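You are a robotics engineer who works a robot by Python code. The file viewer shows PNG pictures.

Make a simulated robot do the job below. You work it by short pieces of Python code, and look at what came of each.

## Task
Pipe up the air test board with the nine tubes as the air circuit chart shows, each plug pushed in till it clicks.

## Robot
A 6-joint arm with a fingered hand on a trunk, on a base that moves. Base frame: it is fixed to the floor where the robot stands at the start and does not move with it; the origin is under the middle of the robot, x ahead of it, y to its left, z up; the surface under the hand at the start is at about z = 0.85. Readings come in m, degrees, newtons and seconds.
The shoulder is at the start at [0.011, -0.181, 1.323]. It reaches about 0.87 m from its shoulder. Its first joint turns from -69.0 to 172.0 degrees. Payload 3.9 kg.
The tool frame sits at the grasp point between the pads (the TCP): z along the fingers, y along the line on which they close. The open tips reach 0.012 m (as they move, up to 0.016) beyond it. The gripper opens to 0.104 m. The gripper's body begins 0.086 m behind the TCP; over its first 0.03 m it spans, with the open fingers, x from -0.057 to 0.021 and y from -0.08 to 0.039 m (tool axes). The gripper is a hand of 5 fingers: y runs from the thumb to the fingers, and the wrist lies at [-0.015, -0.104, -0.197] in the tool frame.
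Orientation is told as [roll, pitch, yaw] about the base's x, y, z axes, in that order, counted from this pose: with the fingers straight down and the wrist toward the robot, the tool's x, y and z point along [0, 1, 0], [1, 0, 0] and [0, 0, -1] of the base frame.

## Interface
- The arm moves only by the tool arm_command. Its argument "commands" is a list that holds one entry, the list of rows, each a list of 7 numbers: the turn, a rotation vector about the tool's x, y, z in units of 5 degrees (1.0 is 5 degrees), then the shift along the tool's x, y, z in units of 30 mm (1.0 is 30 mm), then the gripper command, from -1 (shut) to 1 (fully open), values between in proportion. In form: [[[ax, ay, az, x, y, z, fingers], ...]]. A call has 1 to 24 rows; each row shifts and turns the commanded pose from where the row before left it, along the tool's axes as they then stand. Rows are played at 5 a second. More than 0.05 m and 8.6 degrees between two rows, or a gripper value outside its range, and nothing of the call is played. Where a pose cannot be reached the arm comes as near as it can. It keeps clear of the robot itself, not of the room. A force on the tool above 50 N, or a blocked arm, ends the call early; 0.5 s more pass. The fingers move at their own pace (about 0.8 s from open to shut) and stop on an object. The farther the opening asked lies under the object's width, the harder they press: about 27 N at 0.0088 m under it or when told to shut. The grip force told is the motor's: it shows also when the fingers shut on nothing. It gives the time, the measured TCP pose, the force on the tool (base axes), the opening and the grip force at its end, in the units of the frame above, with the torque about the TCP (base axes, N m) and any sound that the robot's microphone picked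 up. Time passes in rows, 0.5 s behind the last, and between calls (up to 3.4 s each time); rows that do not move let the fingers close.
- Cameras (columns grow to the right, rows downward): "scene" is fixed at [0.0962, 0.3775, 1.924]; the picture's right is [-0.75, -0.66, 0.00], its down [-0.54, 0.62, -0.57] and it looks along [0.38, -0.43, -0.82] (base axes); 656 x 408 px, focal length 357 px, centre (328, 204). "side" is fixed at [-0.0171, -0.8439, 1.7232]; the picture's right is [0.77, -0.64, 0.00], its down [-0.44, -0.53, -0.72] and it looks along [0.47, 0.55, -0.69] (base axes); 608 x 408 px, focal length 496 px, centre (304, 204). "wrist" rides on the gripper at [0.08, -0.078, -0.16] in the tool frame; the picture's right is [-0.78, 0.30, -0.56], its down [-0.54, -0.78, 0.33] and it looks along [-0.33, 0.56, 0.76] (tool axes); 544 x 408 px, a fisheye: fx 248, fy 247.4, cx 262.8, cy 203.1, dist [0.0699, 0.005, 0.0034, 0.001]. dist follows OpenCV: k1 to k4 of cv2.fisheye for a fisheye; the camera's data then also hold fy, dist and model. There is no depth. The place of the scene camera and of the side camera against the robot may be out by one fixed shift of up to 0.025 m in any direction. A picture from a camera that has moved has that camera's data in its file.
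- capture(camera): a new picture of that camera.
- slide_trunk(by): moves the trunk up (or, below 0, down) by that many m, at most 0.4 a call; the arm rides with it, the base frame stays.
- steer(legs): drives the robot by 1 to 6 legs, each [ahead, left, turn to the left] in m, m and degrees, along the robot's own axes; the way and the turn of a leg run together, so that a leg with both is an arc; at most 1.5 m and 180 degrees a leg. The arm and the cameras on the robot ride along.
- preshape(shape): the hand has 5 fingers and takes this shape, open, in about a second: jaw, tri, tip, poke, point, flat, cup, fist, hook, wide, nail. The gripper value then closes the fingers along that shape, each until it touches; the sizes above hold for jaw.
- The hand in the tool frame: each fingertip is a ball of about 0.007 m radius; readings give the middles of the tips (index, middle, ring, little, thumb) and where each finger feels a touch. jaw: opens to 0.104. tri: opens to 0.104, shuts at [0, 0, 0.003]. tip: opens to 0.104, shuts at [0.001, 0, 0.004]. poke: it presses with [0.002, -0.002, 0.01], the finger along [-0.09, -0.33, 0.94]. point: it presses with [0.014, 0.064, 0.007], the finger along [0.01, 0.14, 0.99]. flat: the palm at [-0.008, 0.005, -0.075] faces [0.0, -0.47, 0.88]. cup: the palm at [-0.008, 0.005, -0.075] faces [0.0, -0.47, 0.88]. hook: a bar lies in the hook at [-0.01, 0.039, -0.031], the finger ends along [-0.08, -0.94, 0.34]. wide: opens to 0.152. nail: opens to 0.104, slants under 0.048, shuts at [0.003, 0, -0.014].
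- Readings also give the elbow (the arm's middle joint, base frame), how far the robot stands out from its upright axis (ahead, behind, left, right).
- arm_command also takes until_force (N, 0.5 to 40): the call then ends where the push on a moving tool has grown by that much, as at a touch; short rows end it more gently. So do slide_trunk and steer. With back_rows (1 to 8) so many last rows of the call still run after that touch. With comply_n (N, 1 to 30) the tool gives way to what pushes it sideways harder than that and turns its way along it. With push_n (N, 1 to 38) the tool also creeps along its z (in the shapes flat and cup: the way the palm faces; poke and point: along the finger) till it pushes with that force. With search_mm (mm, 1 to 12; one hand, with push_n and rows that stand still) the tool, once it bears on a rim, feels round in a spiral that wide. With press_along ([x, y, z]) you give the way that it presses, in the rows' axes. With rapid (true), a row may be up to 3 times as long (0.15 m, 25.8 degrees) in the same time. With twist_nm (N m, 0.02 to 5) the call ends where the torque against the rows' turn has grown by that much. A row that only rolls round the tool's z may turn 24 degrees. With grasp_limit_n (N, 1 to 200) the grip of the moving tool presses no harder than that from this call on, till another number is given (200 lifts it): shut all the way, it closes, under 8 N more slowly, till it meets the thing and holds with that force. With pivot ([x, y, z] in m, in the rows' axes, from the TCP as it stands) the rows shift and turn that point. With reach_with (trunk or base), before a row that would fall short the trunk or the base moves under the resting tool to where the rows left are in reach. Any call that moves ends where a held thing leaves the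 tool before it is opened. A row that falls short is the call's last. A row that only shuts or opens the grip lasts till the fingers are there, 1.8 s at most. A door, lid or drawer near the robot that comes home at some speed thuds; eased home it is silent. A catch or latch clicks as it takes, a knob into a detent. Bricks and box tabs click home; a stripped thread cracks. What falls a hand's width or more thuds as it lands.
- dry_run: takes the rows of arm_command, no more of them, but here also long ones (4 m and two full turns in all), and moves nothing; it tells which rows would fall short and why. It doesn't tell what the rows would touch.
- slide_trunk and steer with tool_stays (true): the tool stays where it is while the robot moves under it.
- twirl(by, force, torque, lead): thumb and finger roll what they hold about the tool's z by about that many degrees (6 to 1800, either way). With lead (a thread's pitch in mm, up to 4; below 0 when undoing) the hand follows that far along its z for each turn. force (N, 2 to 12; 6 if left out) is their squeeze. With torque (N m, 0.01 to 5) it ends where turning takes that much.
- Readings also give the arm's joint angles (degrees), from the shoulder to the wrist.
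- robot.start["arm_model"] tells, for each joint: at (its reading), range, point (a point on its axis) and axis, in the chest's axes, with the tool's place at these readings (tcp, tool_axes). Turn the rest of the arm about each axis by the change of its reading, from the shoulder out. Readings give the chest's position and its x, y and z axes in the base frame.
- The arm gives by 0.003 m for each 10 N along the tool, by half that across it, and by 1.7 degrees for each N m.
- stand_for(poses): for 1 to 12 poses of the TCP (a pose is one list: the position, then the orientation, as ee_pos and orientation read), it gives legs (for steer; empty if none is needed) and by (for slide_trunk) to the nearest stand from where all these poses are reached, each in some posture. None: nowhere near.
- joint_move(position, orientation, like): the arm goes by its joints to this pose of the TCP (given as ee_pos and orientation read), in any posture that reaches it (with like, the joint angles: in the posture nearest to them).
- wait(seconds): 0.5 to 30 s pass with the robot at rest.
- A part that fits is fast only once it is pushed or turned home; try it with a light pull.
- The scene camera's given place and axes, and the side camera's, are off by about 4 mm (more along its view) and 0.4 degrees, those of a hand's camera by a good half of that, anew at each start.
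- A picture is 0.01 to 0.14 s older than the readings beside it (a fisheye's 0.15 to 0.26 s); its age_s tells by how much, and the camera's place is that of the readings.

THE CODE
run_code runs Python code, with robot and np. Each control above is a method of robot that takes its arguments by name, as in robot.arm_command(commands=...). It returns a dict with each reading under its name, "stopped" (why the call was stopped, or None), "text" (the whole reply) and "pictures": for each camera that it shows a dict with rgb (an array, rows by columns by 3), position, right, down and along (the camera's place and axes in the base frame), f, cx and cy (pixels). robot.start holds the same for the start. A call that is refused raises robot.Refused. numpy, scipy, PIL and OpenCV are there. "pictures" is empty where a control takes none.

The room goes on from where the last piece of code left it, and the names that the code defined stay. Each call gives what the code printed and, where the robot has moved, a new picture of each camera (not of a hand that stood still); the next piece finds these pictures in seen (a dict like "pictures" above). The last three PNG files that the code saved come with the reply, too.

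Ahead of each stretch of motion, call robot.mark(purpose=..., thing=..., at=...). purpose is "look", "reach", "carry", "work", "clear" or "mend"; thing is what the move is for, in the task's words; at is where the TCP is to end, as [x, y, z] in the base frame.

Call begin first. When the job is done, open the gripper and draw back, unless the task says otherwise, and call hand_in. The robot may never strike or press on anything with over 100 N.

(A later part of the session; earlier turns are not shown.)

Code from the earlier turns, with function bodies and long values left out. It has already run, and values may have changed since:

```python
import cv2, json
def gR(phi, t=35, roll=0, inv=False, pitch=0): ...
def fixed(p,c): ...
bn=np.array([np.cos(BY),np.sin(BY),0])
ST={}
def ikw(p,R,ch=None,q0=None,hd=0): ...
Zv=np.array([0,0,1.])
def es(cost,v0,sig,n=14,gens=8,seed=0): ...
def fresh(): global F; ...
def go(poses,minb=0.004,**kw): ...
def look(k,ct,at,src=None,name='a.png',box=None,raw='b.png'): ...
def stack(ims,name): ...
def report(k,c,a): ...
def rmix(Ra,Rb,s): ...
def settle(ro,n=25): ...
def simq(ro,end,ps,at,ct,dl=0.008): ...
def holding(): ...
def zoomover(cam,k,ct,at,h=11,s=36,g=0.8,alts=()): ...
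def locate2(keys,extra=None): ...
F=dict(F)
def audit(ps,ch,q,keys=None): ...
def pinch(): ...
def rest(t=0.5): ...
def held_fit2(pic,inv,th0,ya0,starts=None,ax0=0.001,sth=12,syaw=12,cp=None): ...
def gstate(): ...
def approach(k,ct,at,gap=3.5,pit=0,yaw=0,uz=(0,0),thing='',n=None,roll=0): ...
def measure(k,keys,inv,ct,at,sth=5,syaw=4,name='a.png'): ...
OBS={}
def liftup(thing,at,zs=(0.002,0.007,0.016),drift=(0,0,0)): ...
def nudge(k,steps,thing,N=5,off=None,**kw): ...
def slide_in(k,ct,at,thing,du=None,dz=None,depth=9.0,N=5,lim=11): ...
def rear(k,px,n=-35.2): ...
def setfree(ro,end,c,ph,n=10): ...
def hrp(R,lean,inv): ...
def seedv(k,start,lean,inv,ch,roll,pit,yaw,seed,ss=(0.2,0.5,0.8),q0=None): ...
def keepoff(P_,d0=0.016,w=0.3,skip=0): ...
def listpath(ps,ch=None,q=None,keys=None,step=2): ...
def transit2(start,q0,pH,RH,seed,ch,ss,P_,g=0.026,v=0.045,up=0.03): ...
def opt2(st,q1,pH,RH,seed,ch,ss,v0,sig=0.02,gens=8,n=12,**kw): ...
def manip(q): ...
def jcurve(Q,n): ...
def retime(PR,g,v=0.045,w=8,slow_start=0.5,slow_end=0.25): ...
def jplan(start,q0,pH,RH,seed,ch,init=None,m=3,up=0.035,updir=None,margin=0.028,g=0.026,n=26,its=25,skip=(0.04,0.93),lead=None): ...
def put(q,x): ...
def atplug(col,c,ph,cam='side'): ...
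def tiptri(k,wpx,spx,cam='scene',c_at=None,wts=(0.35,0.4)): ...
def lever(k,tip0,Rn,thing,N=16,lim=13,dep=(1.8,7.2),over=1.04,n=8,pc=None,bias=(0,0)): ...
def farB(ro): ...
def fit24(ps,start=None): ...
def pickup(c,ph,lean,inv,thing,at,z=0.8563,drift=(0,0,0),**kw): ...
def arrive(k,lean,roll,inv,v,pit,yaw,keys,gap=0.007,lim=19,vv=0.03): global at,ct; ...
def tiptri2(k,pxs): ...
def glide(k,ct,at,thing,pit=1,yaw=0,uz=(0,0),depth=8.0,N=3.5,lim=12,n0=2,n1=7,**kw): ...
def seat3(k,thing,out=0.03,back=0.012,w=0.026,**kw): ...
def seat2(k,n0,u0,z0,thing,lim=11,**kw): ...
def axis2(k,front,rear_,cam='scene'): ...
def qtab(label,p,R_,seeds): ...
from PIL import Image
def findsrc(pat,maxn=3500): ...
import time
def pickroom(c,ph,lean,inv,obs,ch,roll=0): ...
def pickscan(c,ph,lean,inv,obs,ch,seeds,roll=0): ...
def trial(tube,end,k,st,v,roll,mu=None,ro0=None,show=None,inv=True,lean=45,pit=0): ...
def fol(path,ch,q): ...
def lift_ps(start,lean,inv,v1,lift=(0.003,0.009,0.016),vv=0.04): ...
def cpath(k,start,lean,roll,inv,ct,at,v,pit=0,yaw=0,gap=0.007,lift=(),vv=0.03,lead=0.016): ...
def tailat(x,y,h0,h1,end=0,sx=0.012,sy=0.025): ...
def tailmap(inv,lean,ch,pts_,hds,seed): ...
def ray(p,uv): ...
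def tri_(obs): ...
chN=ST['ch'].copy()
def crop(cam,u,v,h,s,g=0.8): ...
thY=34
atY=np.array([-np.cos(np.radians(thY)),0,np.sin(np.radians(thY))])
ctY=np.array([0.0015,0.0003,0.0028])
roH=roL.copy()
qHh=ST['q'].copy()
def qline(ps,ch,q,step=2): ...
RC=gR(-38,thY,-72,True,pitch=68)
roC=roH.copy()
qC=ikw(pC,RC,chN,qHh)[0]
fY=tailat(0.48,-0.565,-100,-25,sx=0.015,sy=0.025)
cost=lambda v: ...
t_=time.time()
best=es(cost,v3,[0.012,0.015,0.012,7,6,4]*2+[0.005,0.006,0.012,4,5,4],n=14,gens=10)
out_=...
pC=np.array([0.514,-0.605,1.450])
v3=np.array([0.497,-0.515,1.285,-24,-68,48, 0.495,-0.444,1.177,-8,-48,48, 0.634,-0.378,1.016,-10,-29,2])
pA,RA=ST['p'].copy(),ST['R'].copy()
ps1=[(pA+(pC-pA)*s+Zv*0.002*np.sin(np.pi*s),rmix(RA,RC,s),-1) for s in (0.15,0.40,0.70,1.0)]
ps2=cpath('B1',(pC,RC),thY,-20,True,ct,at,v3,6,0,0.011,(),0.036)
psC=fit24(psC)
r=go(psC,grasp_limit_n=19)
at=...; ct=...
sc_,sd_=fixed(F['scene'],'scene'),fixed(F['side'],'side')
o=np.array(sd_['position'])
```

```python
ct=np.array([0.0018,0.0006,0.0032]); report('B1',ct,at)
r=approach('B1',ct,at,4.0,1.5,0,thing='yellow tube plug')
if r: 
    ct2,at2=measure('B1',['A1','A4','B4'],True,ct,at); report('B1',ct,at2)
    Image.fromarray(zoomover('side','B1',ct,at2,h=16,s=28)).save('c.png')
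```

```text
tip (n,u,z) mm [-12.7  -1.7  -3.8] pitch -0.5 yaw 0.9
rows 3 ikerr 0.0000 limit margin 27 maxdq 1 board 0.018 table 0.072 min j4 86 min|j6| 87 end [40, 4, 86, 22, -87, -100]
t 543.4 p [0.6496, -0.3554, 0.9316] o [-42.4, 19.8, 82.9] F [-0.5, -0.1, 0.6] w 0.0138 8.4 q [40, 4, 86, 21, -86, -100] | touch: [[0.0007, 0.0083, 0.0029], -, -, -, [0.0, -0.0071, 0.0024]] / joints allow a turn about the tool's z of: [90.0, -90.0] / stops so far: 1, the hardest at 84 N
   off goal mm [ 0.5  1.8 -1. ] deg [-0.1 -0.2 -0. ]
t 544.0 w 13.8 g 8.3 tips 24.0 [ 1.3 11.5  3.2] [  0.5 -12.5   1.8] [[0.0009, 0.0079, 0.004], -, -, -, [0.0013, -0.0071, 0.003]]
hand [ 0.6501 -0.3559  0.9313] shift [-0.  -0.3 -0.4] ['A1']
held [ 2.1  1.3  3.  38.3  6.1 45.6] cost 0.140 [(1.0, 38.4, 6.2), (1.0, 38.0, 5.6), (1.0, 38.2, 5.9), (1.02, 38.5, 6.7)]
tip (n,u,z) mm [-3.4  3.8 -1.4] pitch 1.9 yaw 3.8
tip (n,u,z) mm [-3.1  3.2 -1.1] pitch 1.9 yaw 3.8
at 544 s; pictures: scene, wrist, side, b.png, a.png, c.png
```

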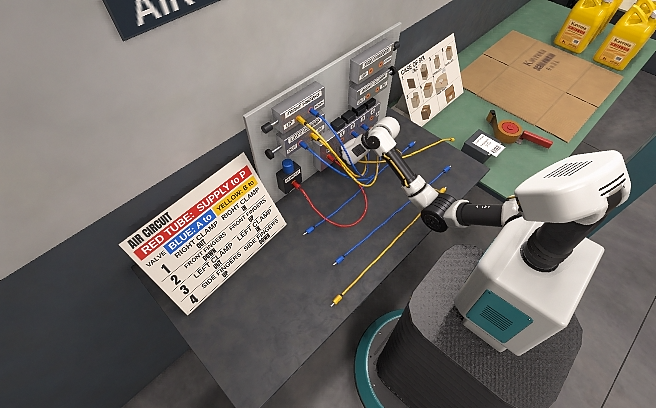

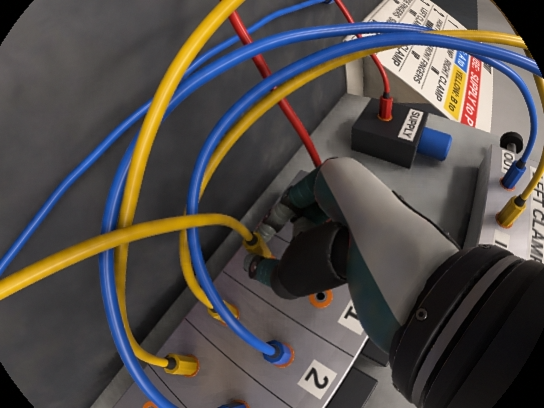

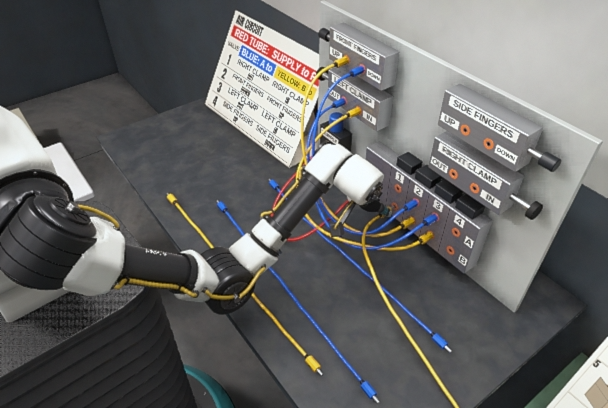

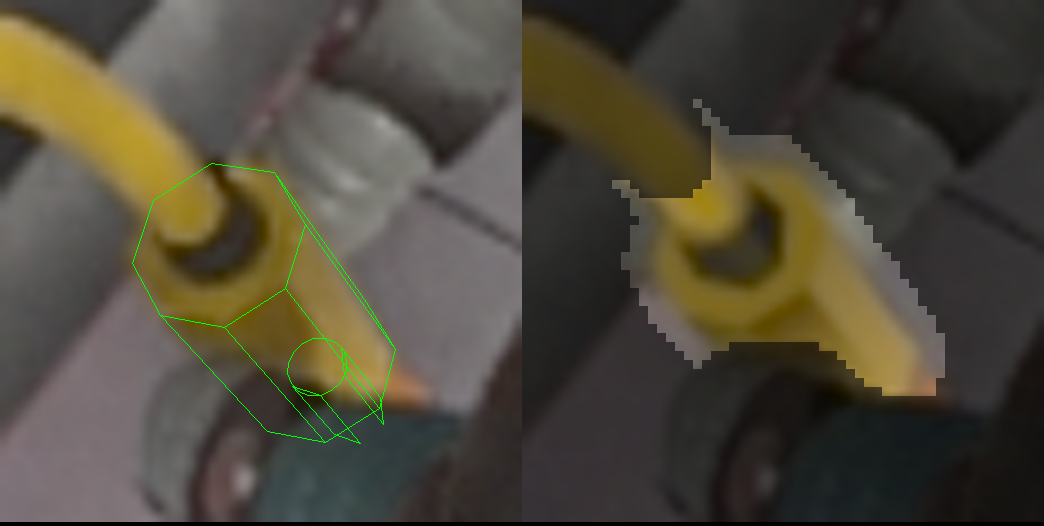

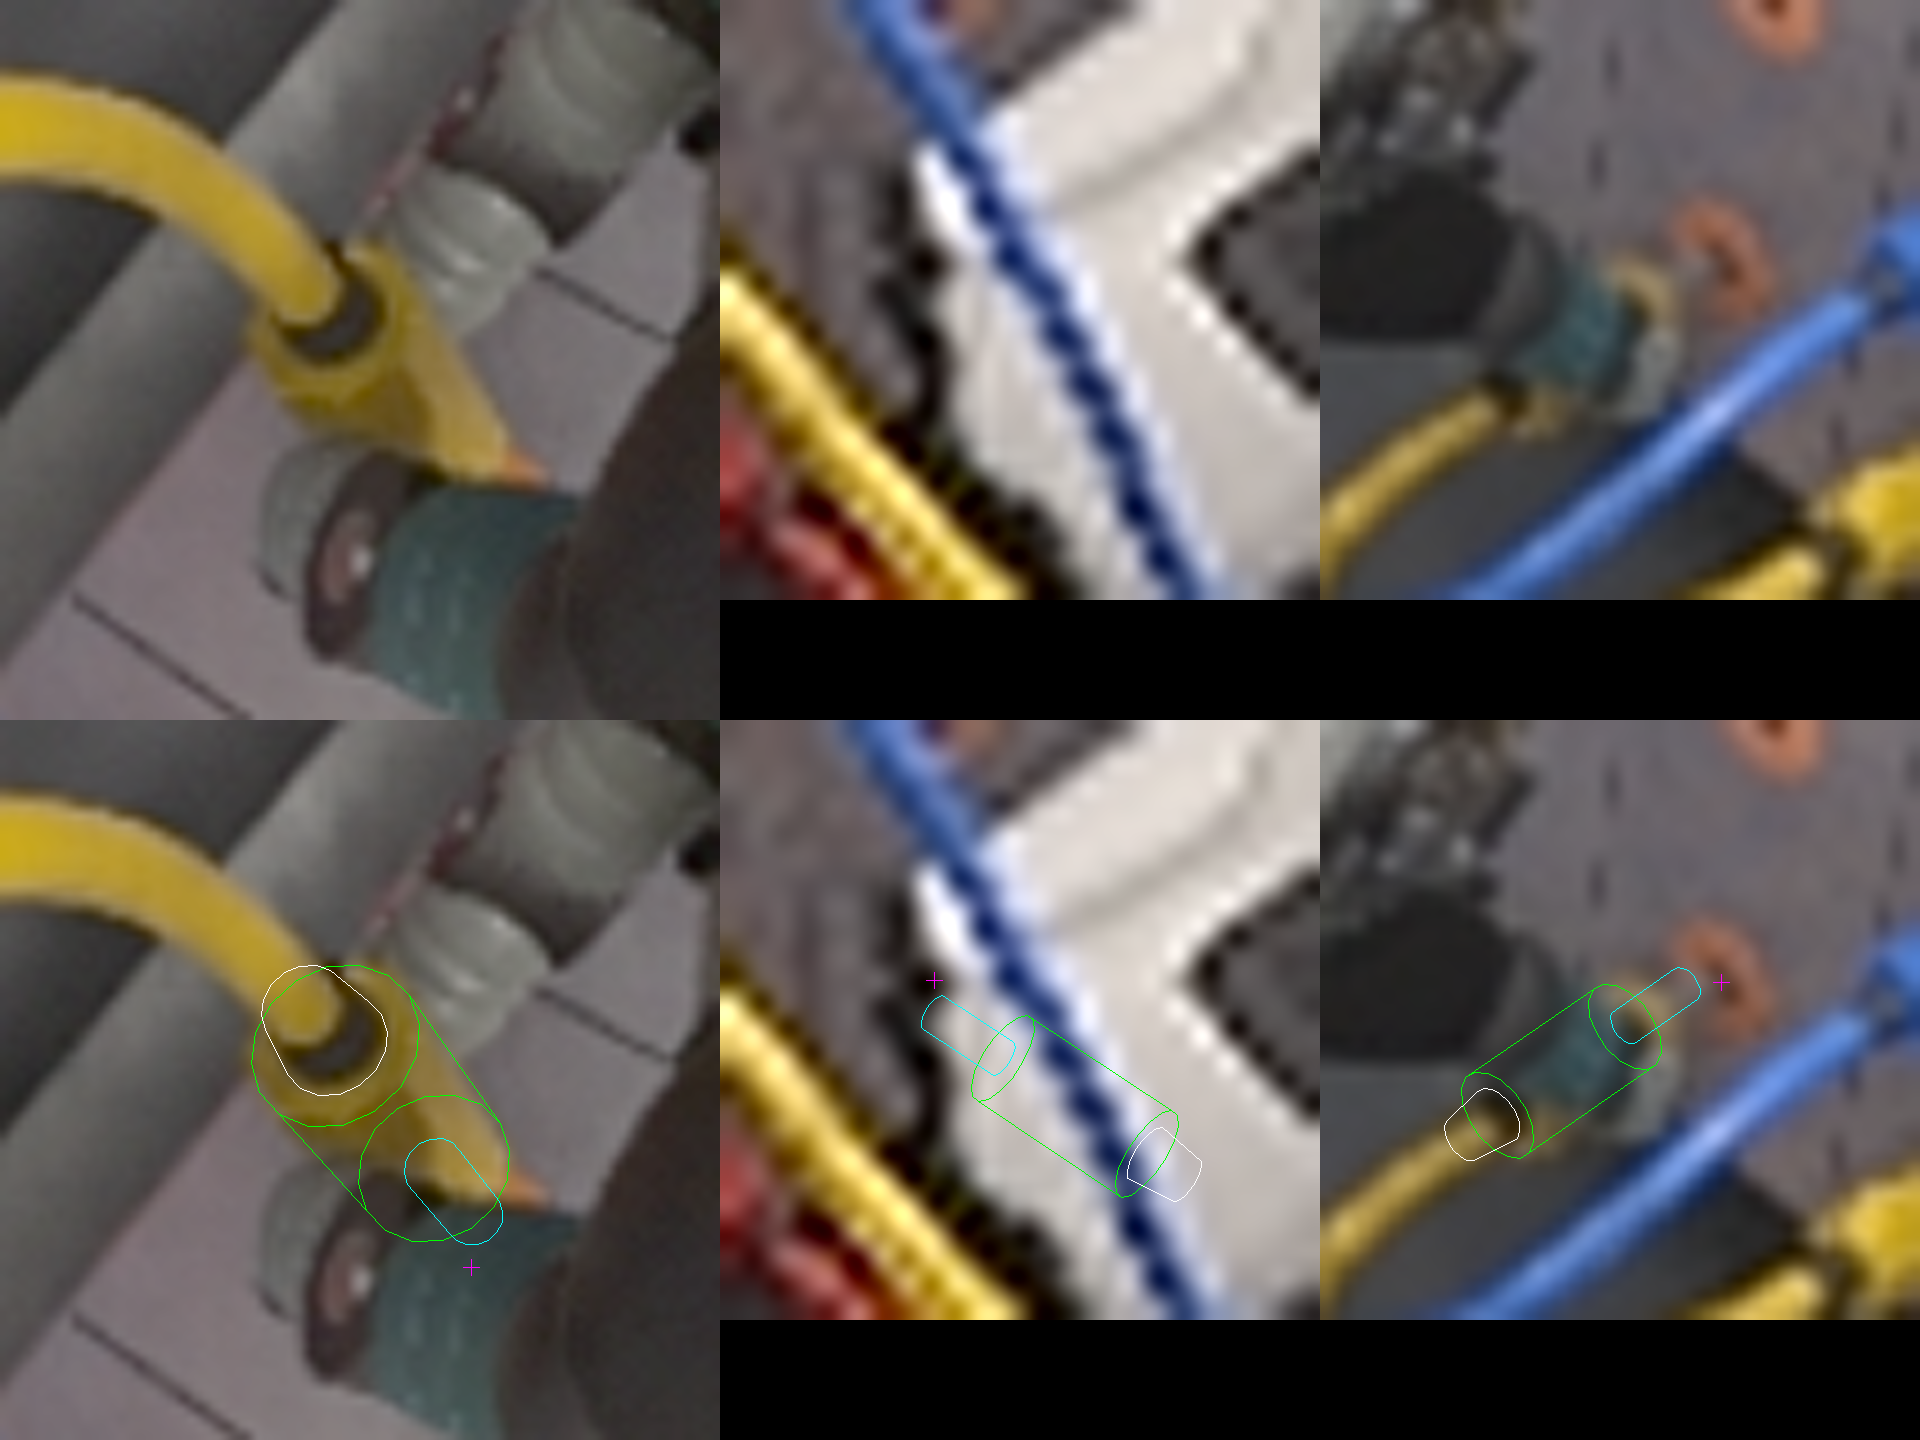

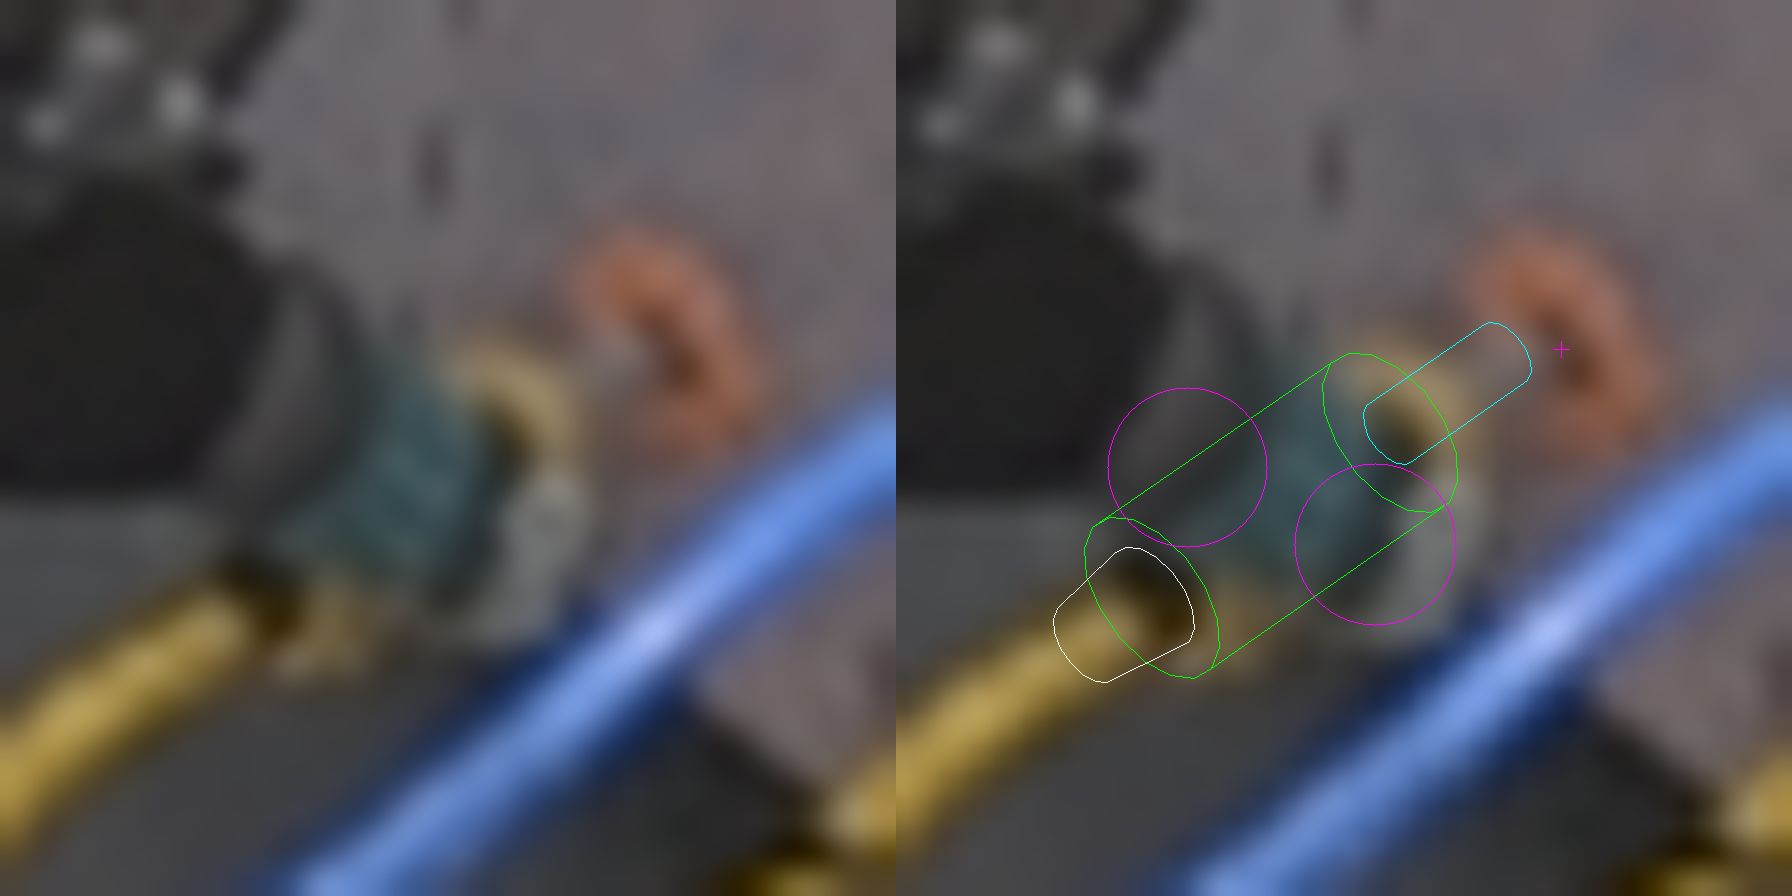

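```python
at=np.array([-np.cos(np.radians(38.8)),np.sin(np.radians(5.3)),np.sin(np.radians(38.8))]); at/=np.linalg.norm(at); ct=np.array([0.0016,0.0009,0.0034]); report('B1',ct,at)
r=glide('B1',ct,at,'yellow tube plug',pit=2,yaw=1.5,uz=(0,0),depth=7.5,N=3.5,lim=13)
if r:
    print(r['stopped']); gstate(); ct2,at2=measure('B1',['A1','A4','B4'],True,ct,at); report('B1',ct,at2)
    Image.fromarray(zoomover('side','B1',ct,at2,h=16,s=28)).save('c.png')
```

```text
tip (n,u,z) mm [-2.8  3.  -1.3] pitch 1.7 yaw 2.8
rows 9 ikerr 0.0000 limit margin 27 maxdq 1 board 0.007 table 0.073 min j4 83 min|j6| 84 end [41, 4, 83, 21, -84, -100]
t 546.1 p [0.6541, -0.3593, 0.9326] o [-42.7, 20.1, 81.6] F [-2.4, 0.5, 0.3] w 0.0114 13.0 q [40, 3, 85, 20, -85, -99] | touch: [[-0.0004, 0.0078, 0.0039], -, -, -, [0.0011, -0.0066, 0.0027]] / joints allow a turn about the tool's z of: [90.0, -90.0] / stops so far: 1, the hardest at 84 N / stopped in row 8: the force on the tool changed by as much as was asked; the commanded pose now lies on the row's line, as far along as the tool got
   off goal mm [-6.1 -0.4  0.1] deg [-0.3  0.2  0.1]
stopped in row 8: the force on the tool changed by as much as was asked; the commanded pose now lies on the row's line, as far along as the tool got
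t 546.1 w 11.4 g 13.0 tips 24.5 [ 0.5 12.   4.5] [  0.5 -12.5   1.8] [[-0.0004, 0.0078, 0.0039], -, -, -, [0.0011, -0.0066, 0.0027]]
t 546.6 w 11.4 g 13.4 tips 24.5 [ 0.5 12.   4.5] [  0.5 -12.5   1.8] [[-0.0004, 0.008, 0.0042], -, -, -, [0.0006, -0.0074, 0.0034]]
hand [ 0.6549 -0.3592  0.9326] shift [0. 0. 0.] []
held [ 2.2  1.2  2.7 37.4  4.7 -2.6] cost 0.149 [(1.0, 37.1, 4.0), (1.0, 37.5, 5.0), (1.01, 37.3, 4.4), (1.02, 37.8, 5.3)]
tip (n,u,z) mm [ 1.4 -0.2  0.8] pitch 3.3 yaw 1.5
tip (n,u,z) mm [ 2.3 -0.6  0.7] pitch 3.3 yaw 1.5
at 547 s; pictures: scene, wrist, side, b.png, a.png, c.png
```

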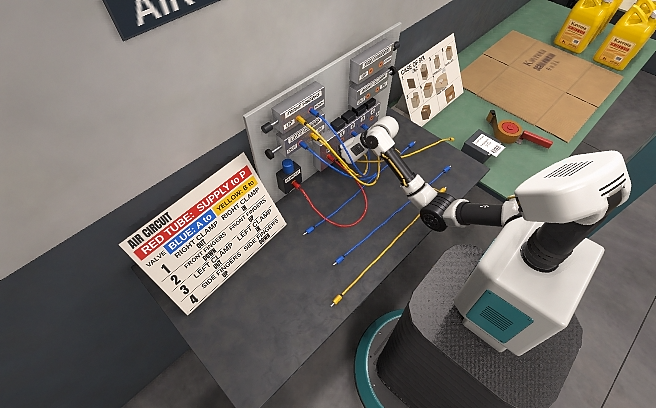

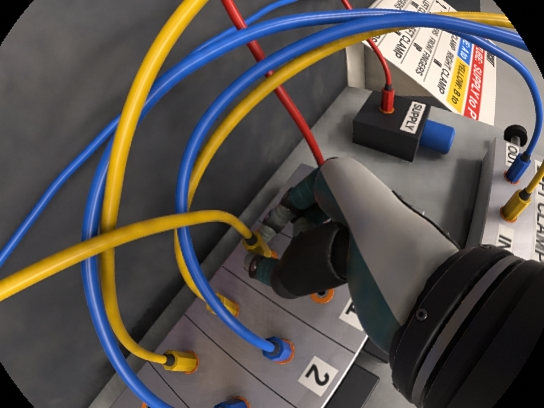

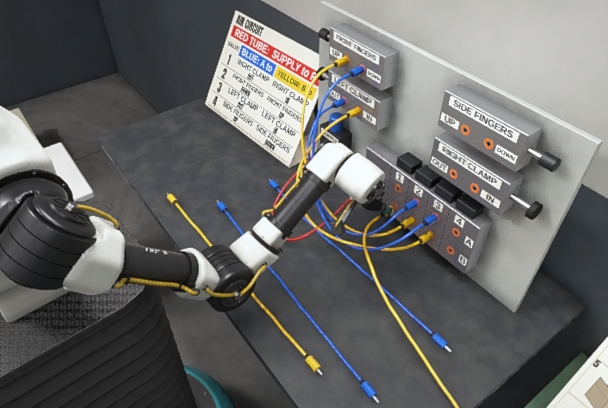

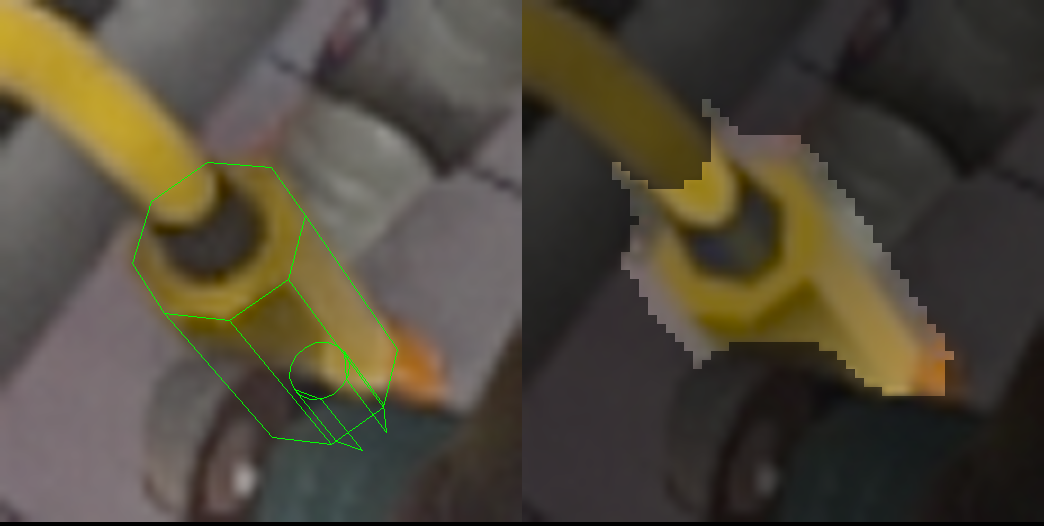

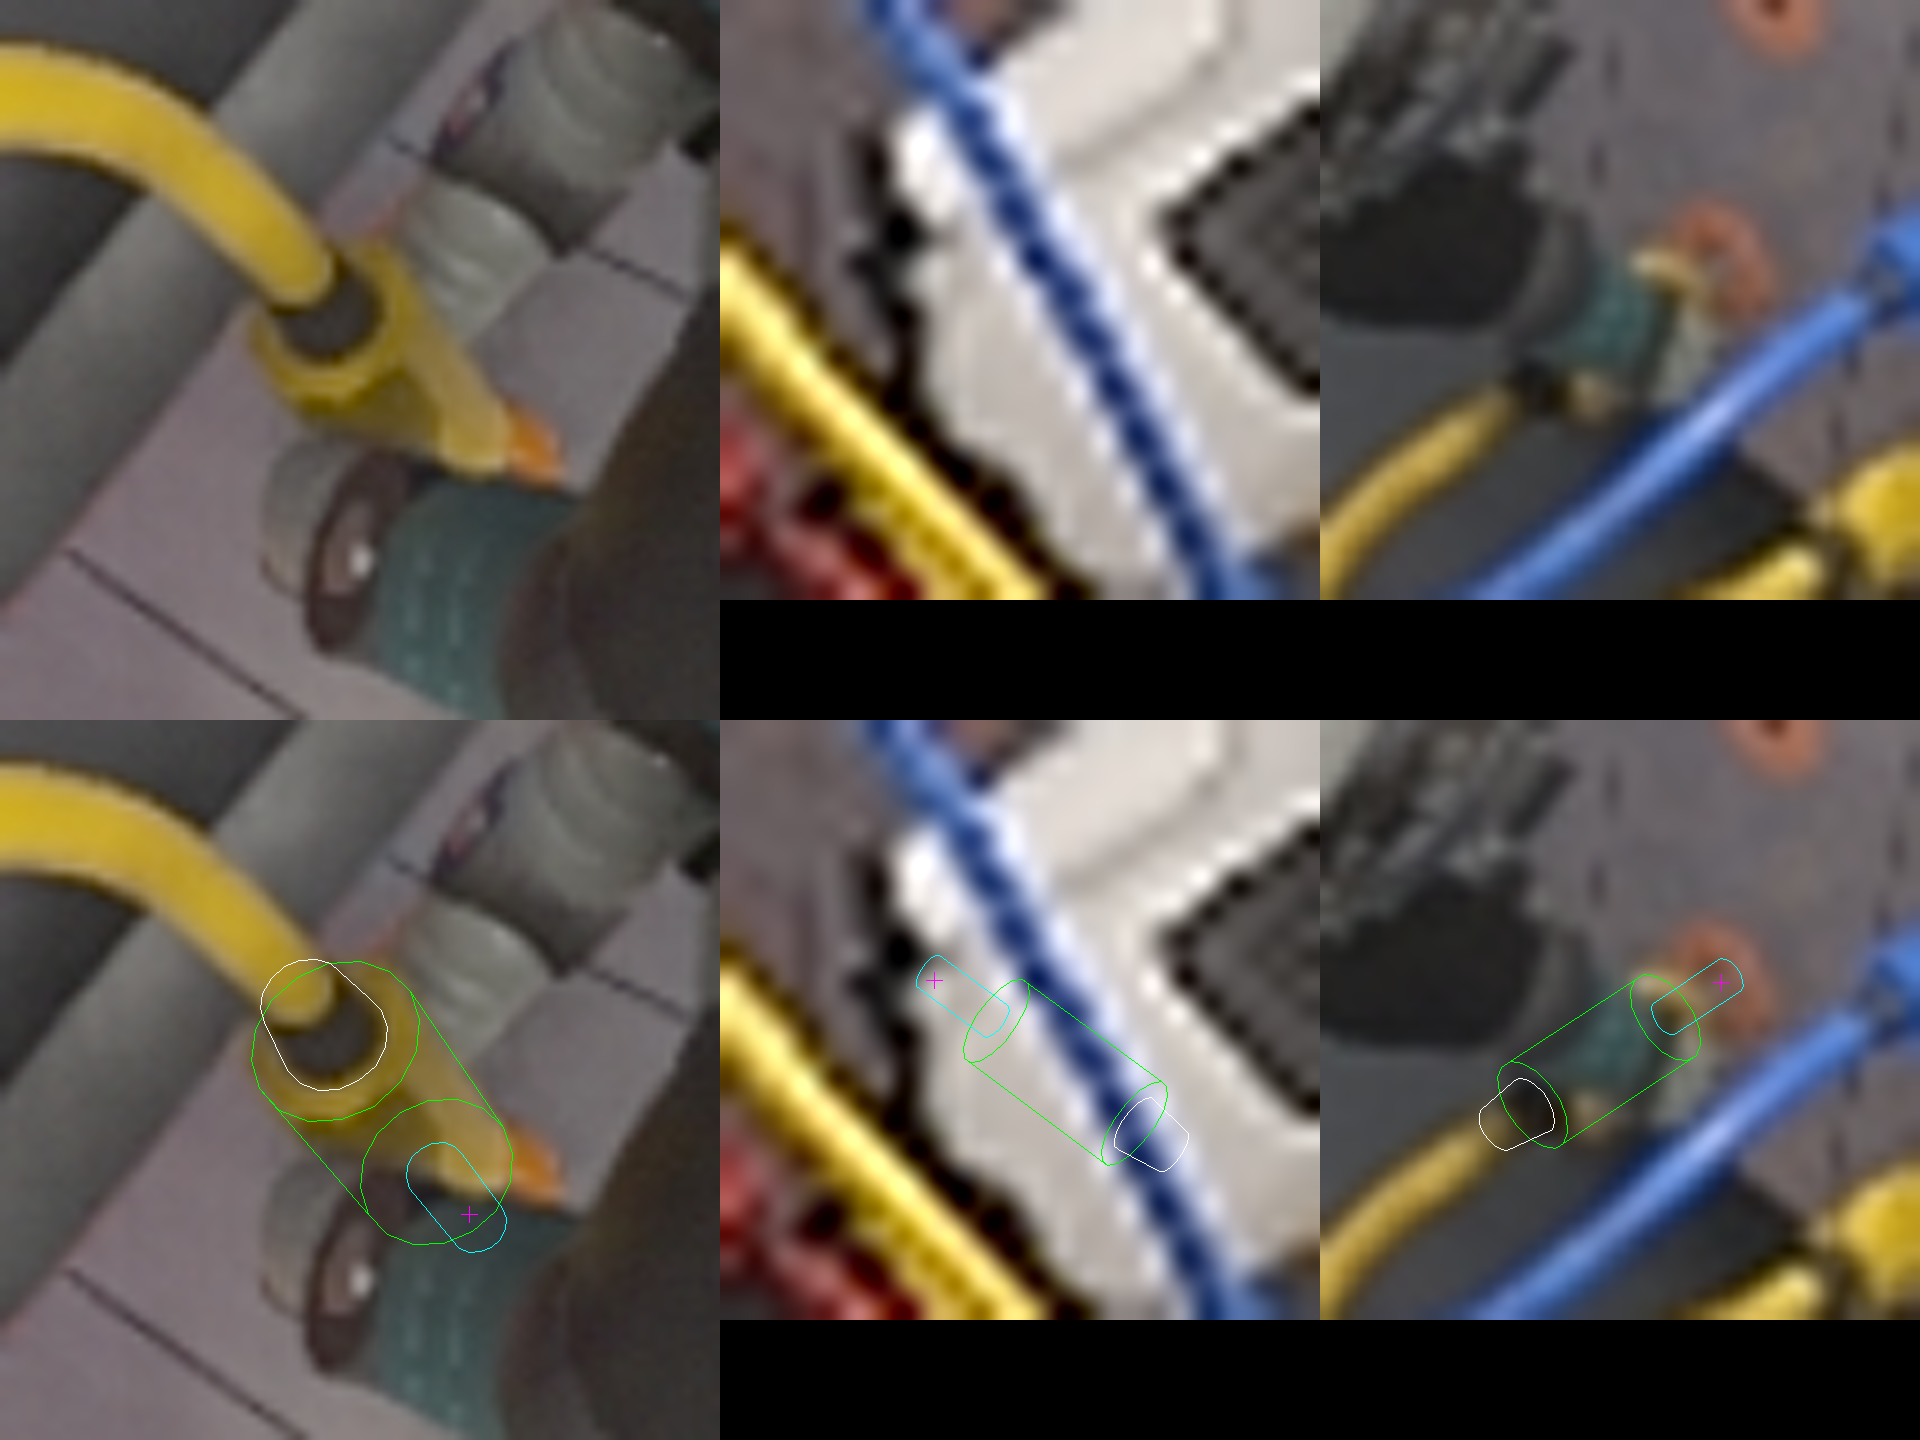

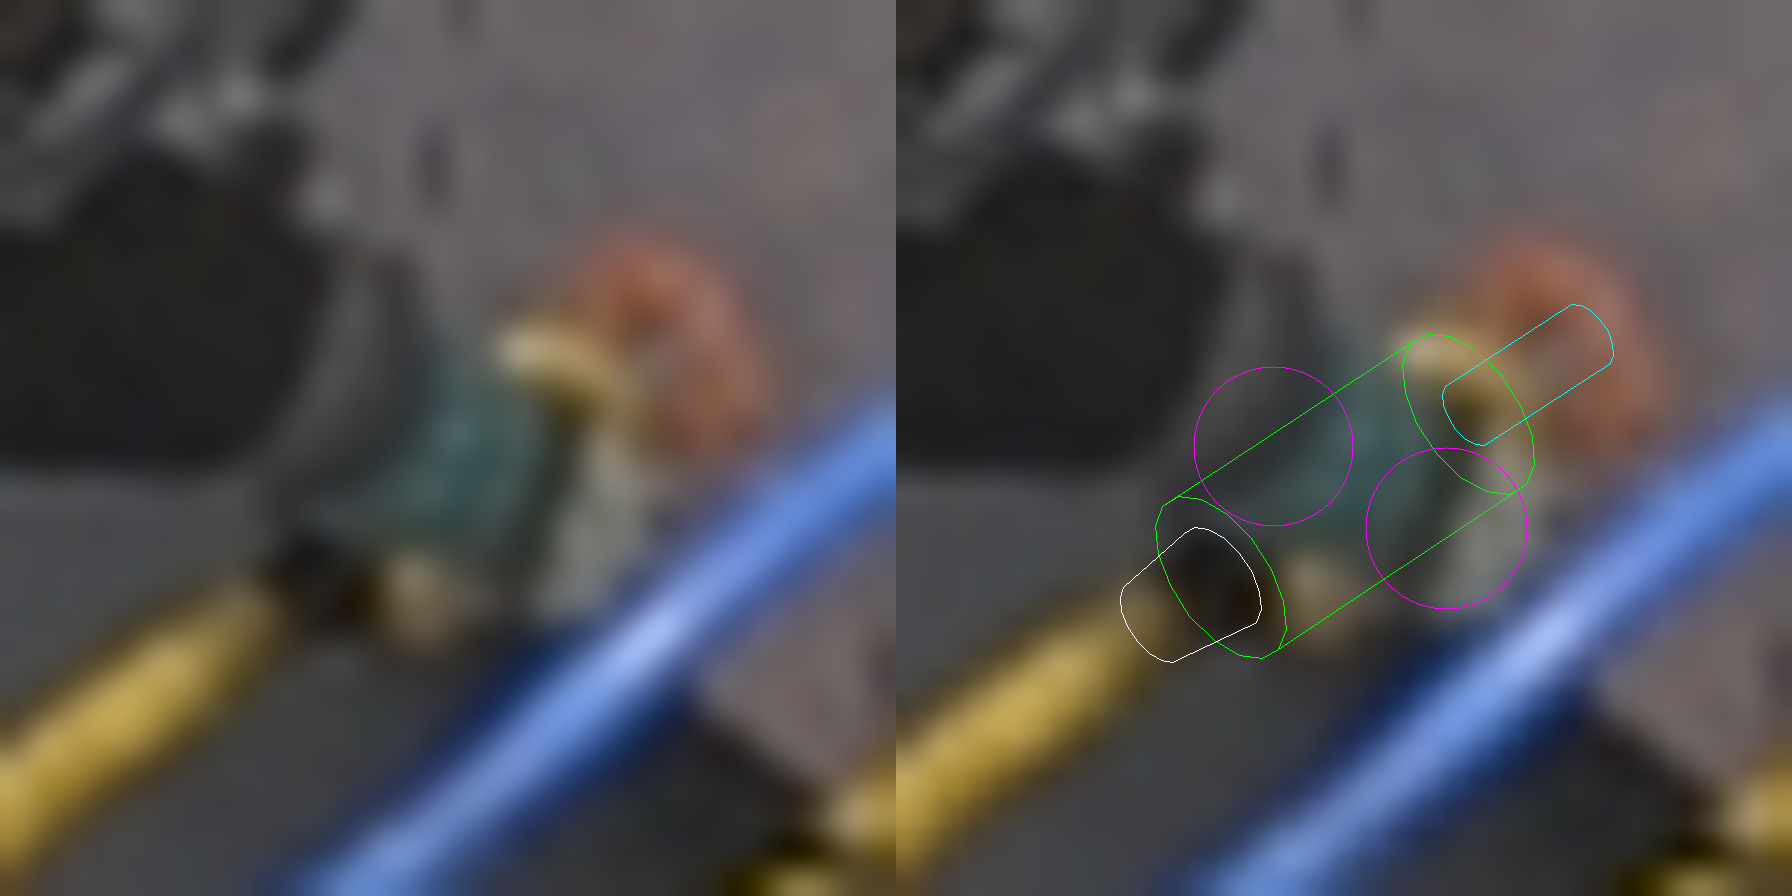

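```python
r=nudge('B1',[(1.0,0,0),(2.0,0.1,0),(3.0,0.1,0),(4.0,0.1,0),(4.8,0.1,0),(5.2,0.1,0)],'yellow tube plug',N=4.0,grasp_limit_n=13,off=bn*0.0007)
print(r['stopped']); gstate(); ct2,at2=measure('B1',['A1'],True,ct,at); report('B1',ct,at2); print(ST['r']['wrist_force'],ST['r'].get('mean force'))
Image.fromarray(zoomover('side','B1',ct,at2,h=16,s=28)).save('c.png')
```

```text
t 548.2 p [0.6559, -0.3591, 0.932] o [-42.7, 20.1, 81.6] F [-1.4, 0.4, 1.7] w 0.0108 12.8 q [41, 4, 84, 20, -85, -99] | touch: [[-0.0005, 0.0078, 0.0036], -, -, -, [0.0, -0.0073, 0.0032]] / joints allow a turn about the tool's z of: [90.0, -90.0] / stops so far: 1, the hardest at 84 N / stopped in row 5: the force on the tool changed by as much as was asked; the commanded pose now lies on the row's line, as far along as the tool got
   off goal mm [-4.2  0.3 -0.6] deg [-0.2 -0.  -0. ]
moved [ 1.   0.1 -0.6]
stopped in row 5: the force on the tool changed by as much as was asked; the commanded pose now lies on the row's line, as far along as the tool got
t 548.2 w 10.8 g 12.8 tips 24.5 [ 0.5 12.   4.5] [  0.5 -12.5   1.8] [[-0.0005, 0.0078, 0.0036], -, -, -, [0.0, -0.0073, 0.0032]]
t 548.7 w 9.4 g 7.4 tips 26.3 [ 0.7 14.   3.9] [  0.1 -12.3   3. ] [[-0.0001, 0.0075, 0.0042], -, -, -, [-0.0001, -0.0063, 0.0029]]
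hand [ 0.6562 -0.3592  0.9327] shift [0. 0. 0.] []
held [ 1.9  1.   3.  37.8  5.3  0.4] cost 0.150 [(1.0, 37.3, 4.3), (1.01, 37.8, 5.3), (1.01, 38.2, 6.2), (1.02, 37.9, 5.6)]
tip (n,u,z) mm [ 3.1 -0.2  0.7] pitch 2.7 yaw 2.0
tip (n,u,z) mm [ 3.5 -0.4  0.6] pitch 2.7 yaw 2.0
[-2.2, -0.1, 0.2] [-2.01, 0.0, 0.86]
at 549 s; pictures: scene, wrist, side, b.png, a.png, c.png
```

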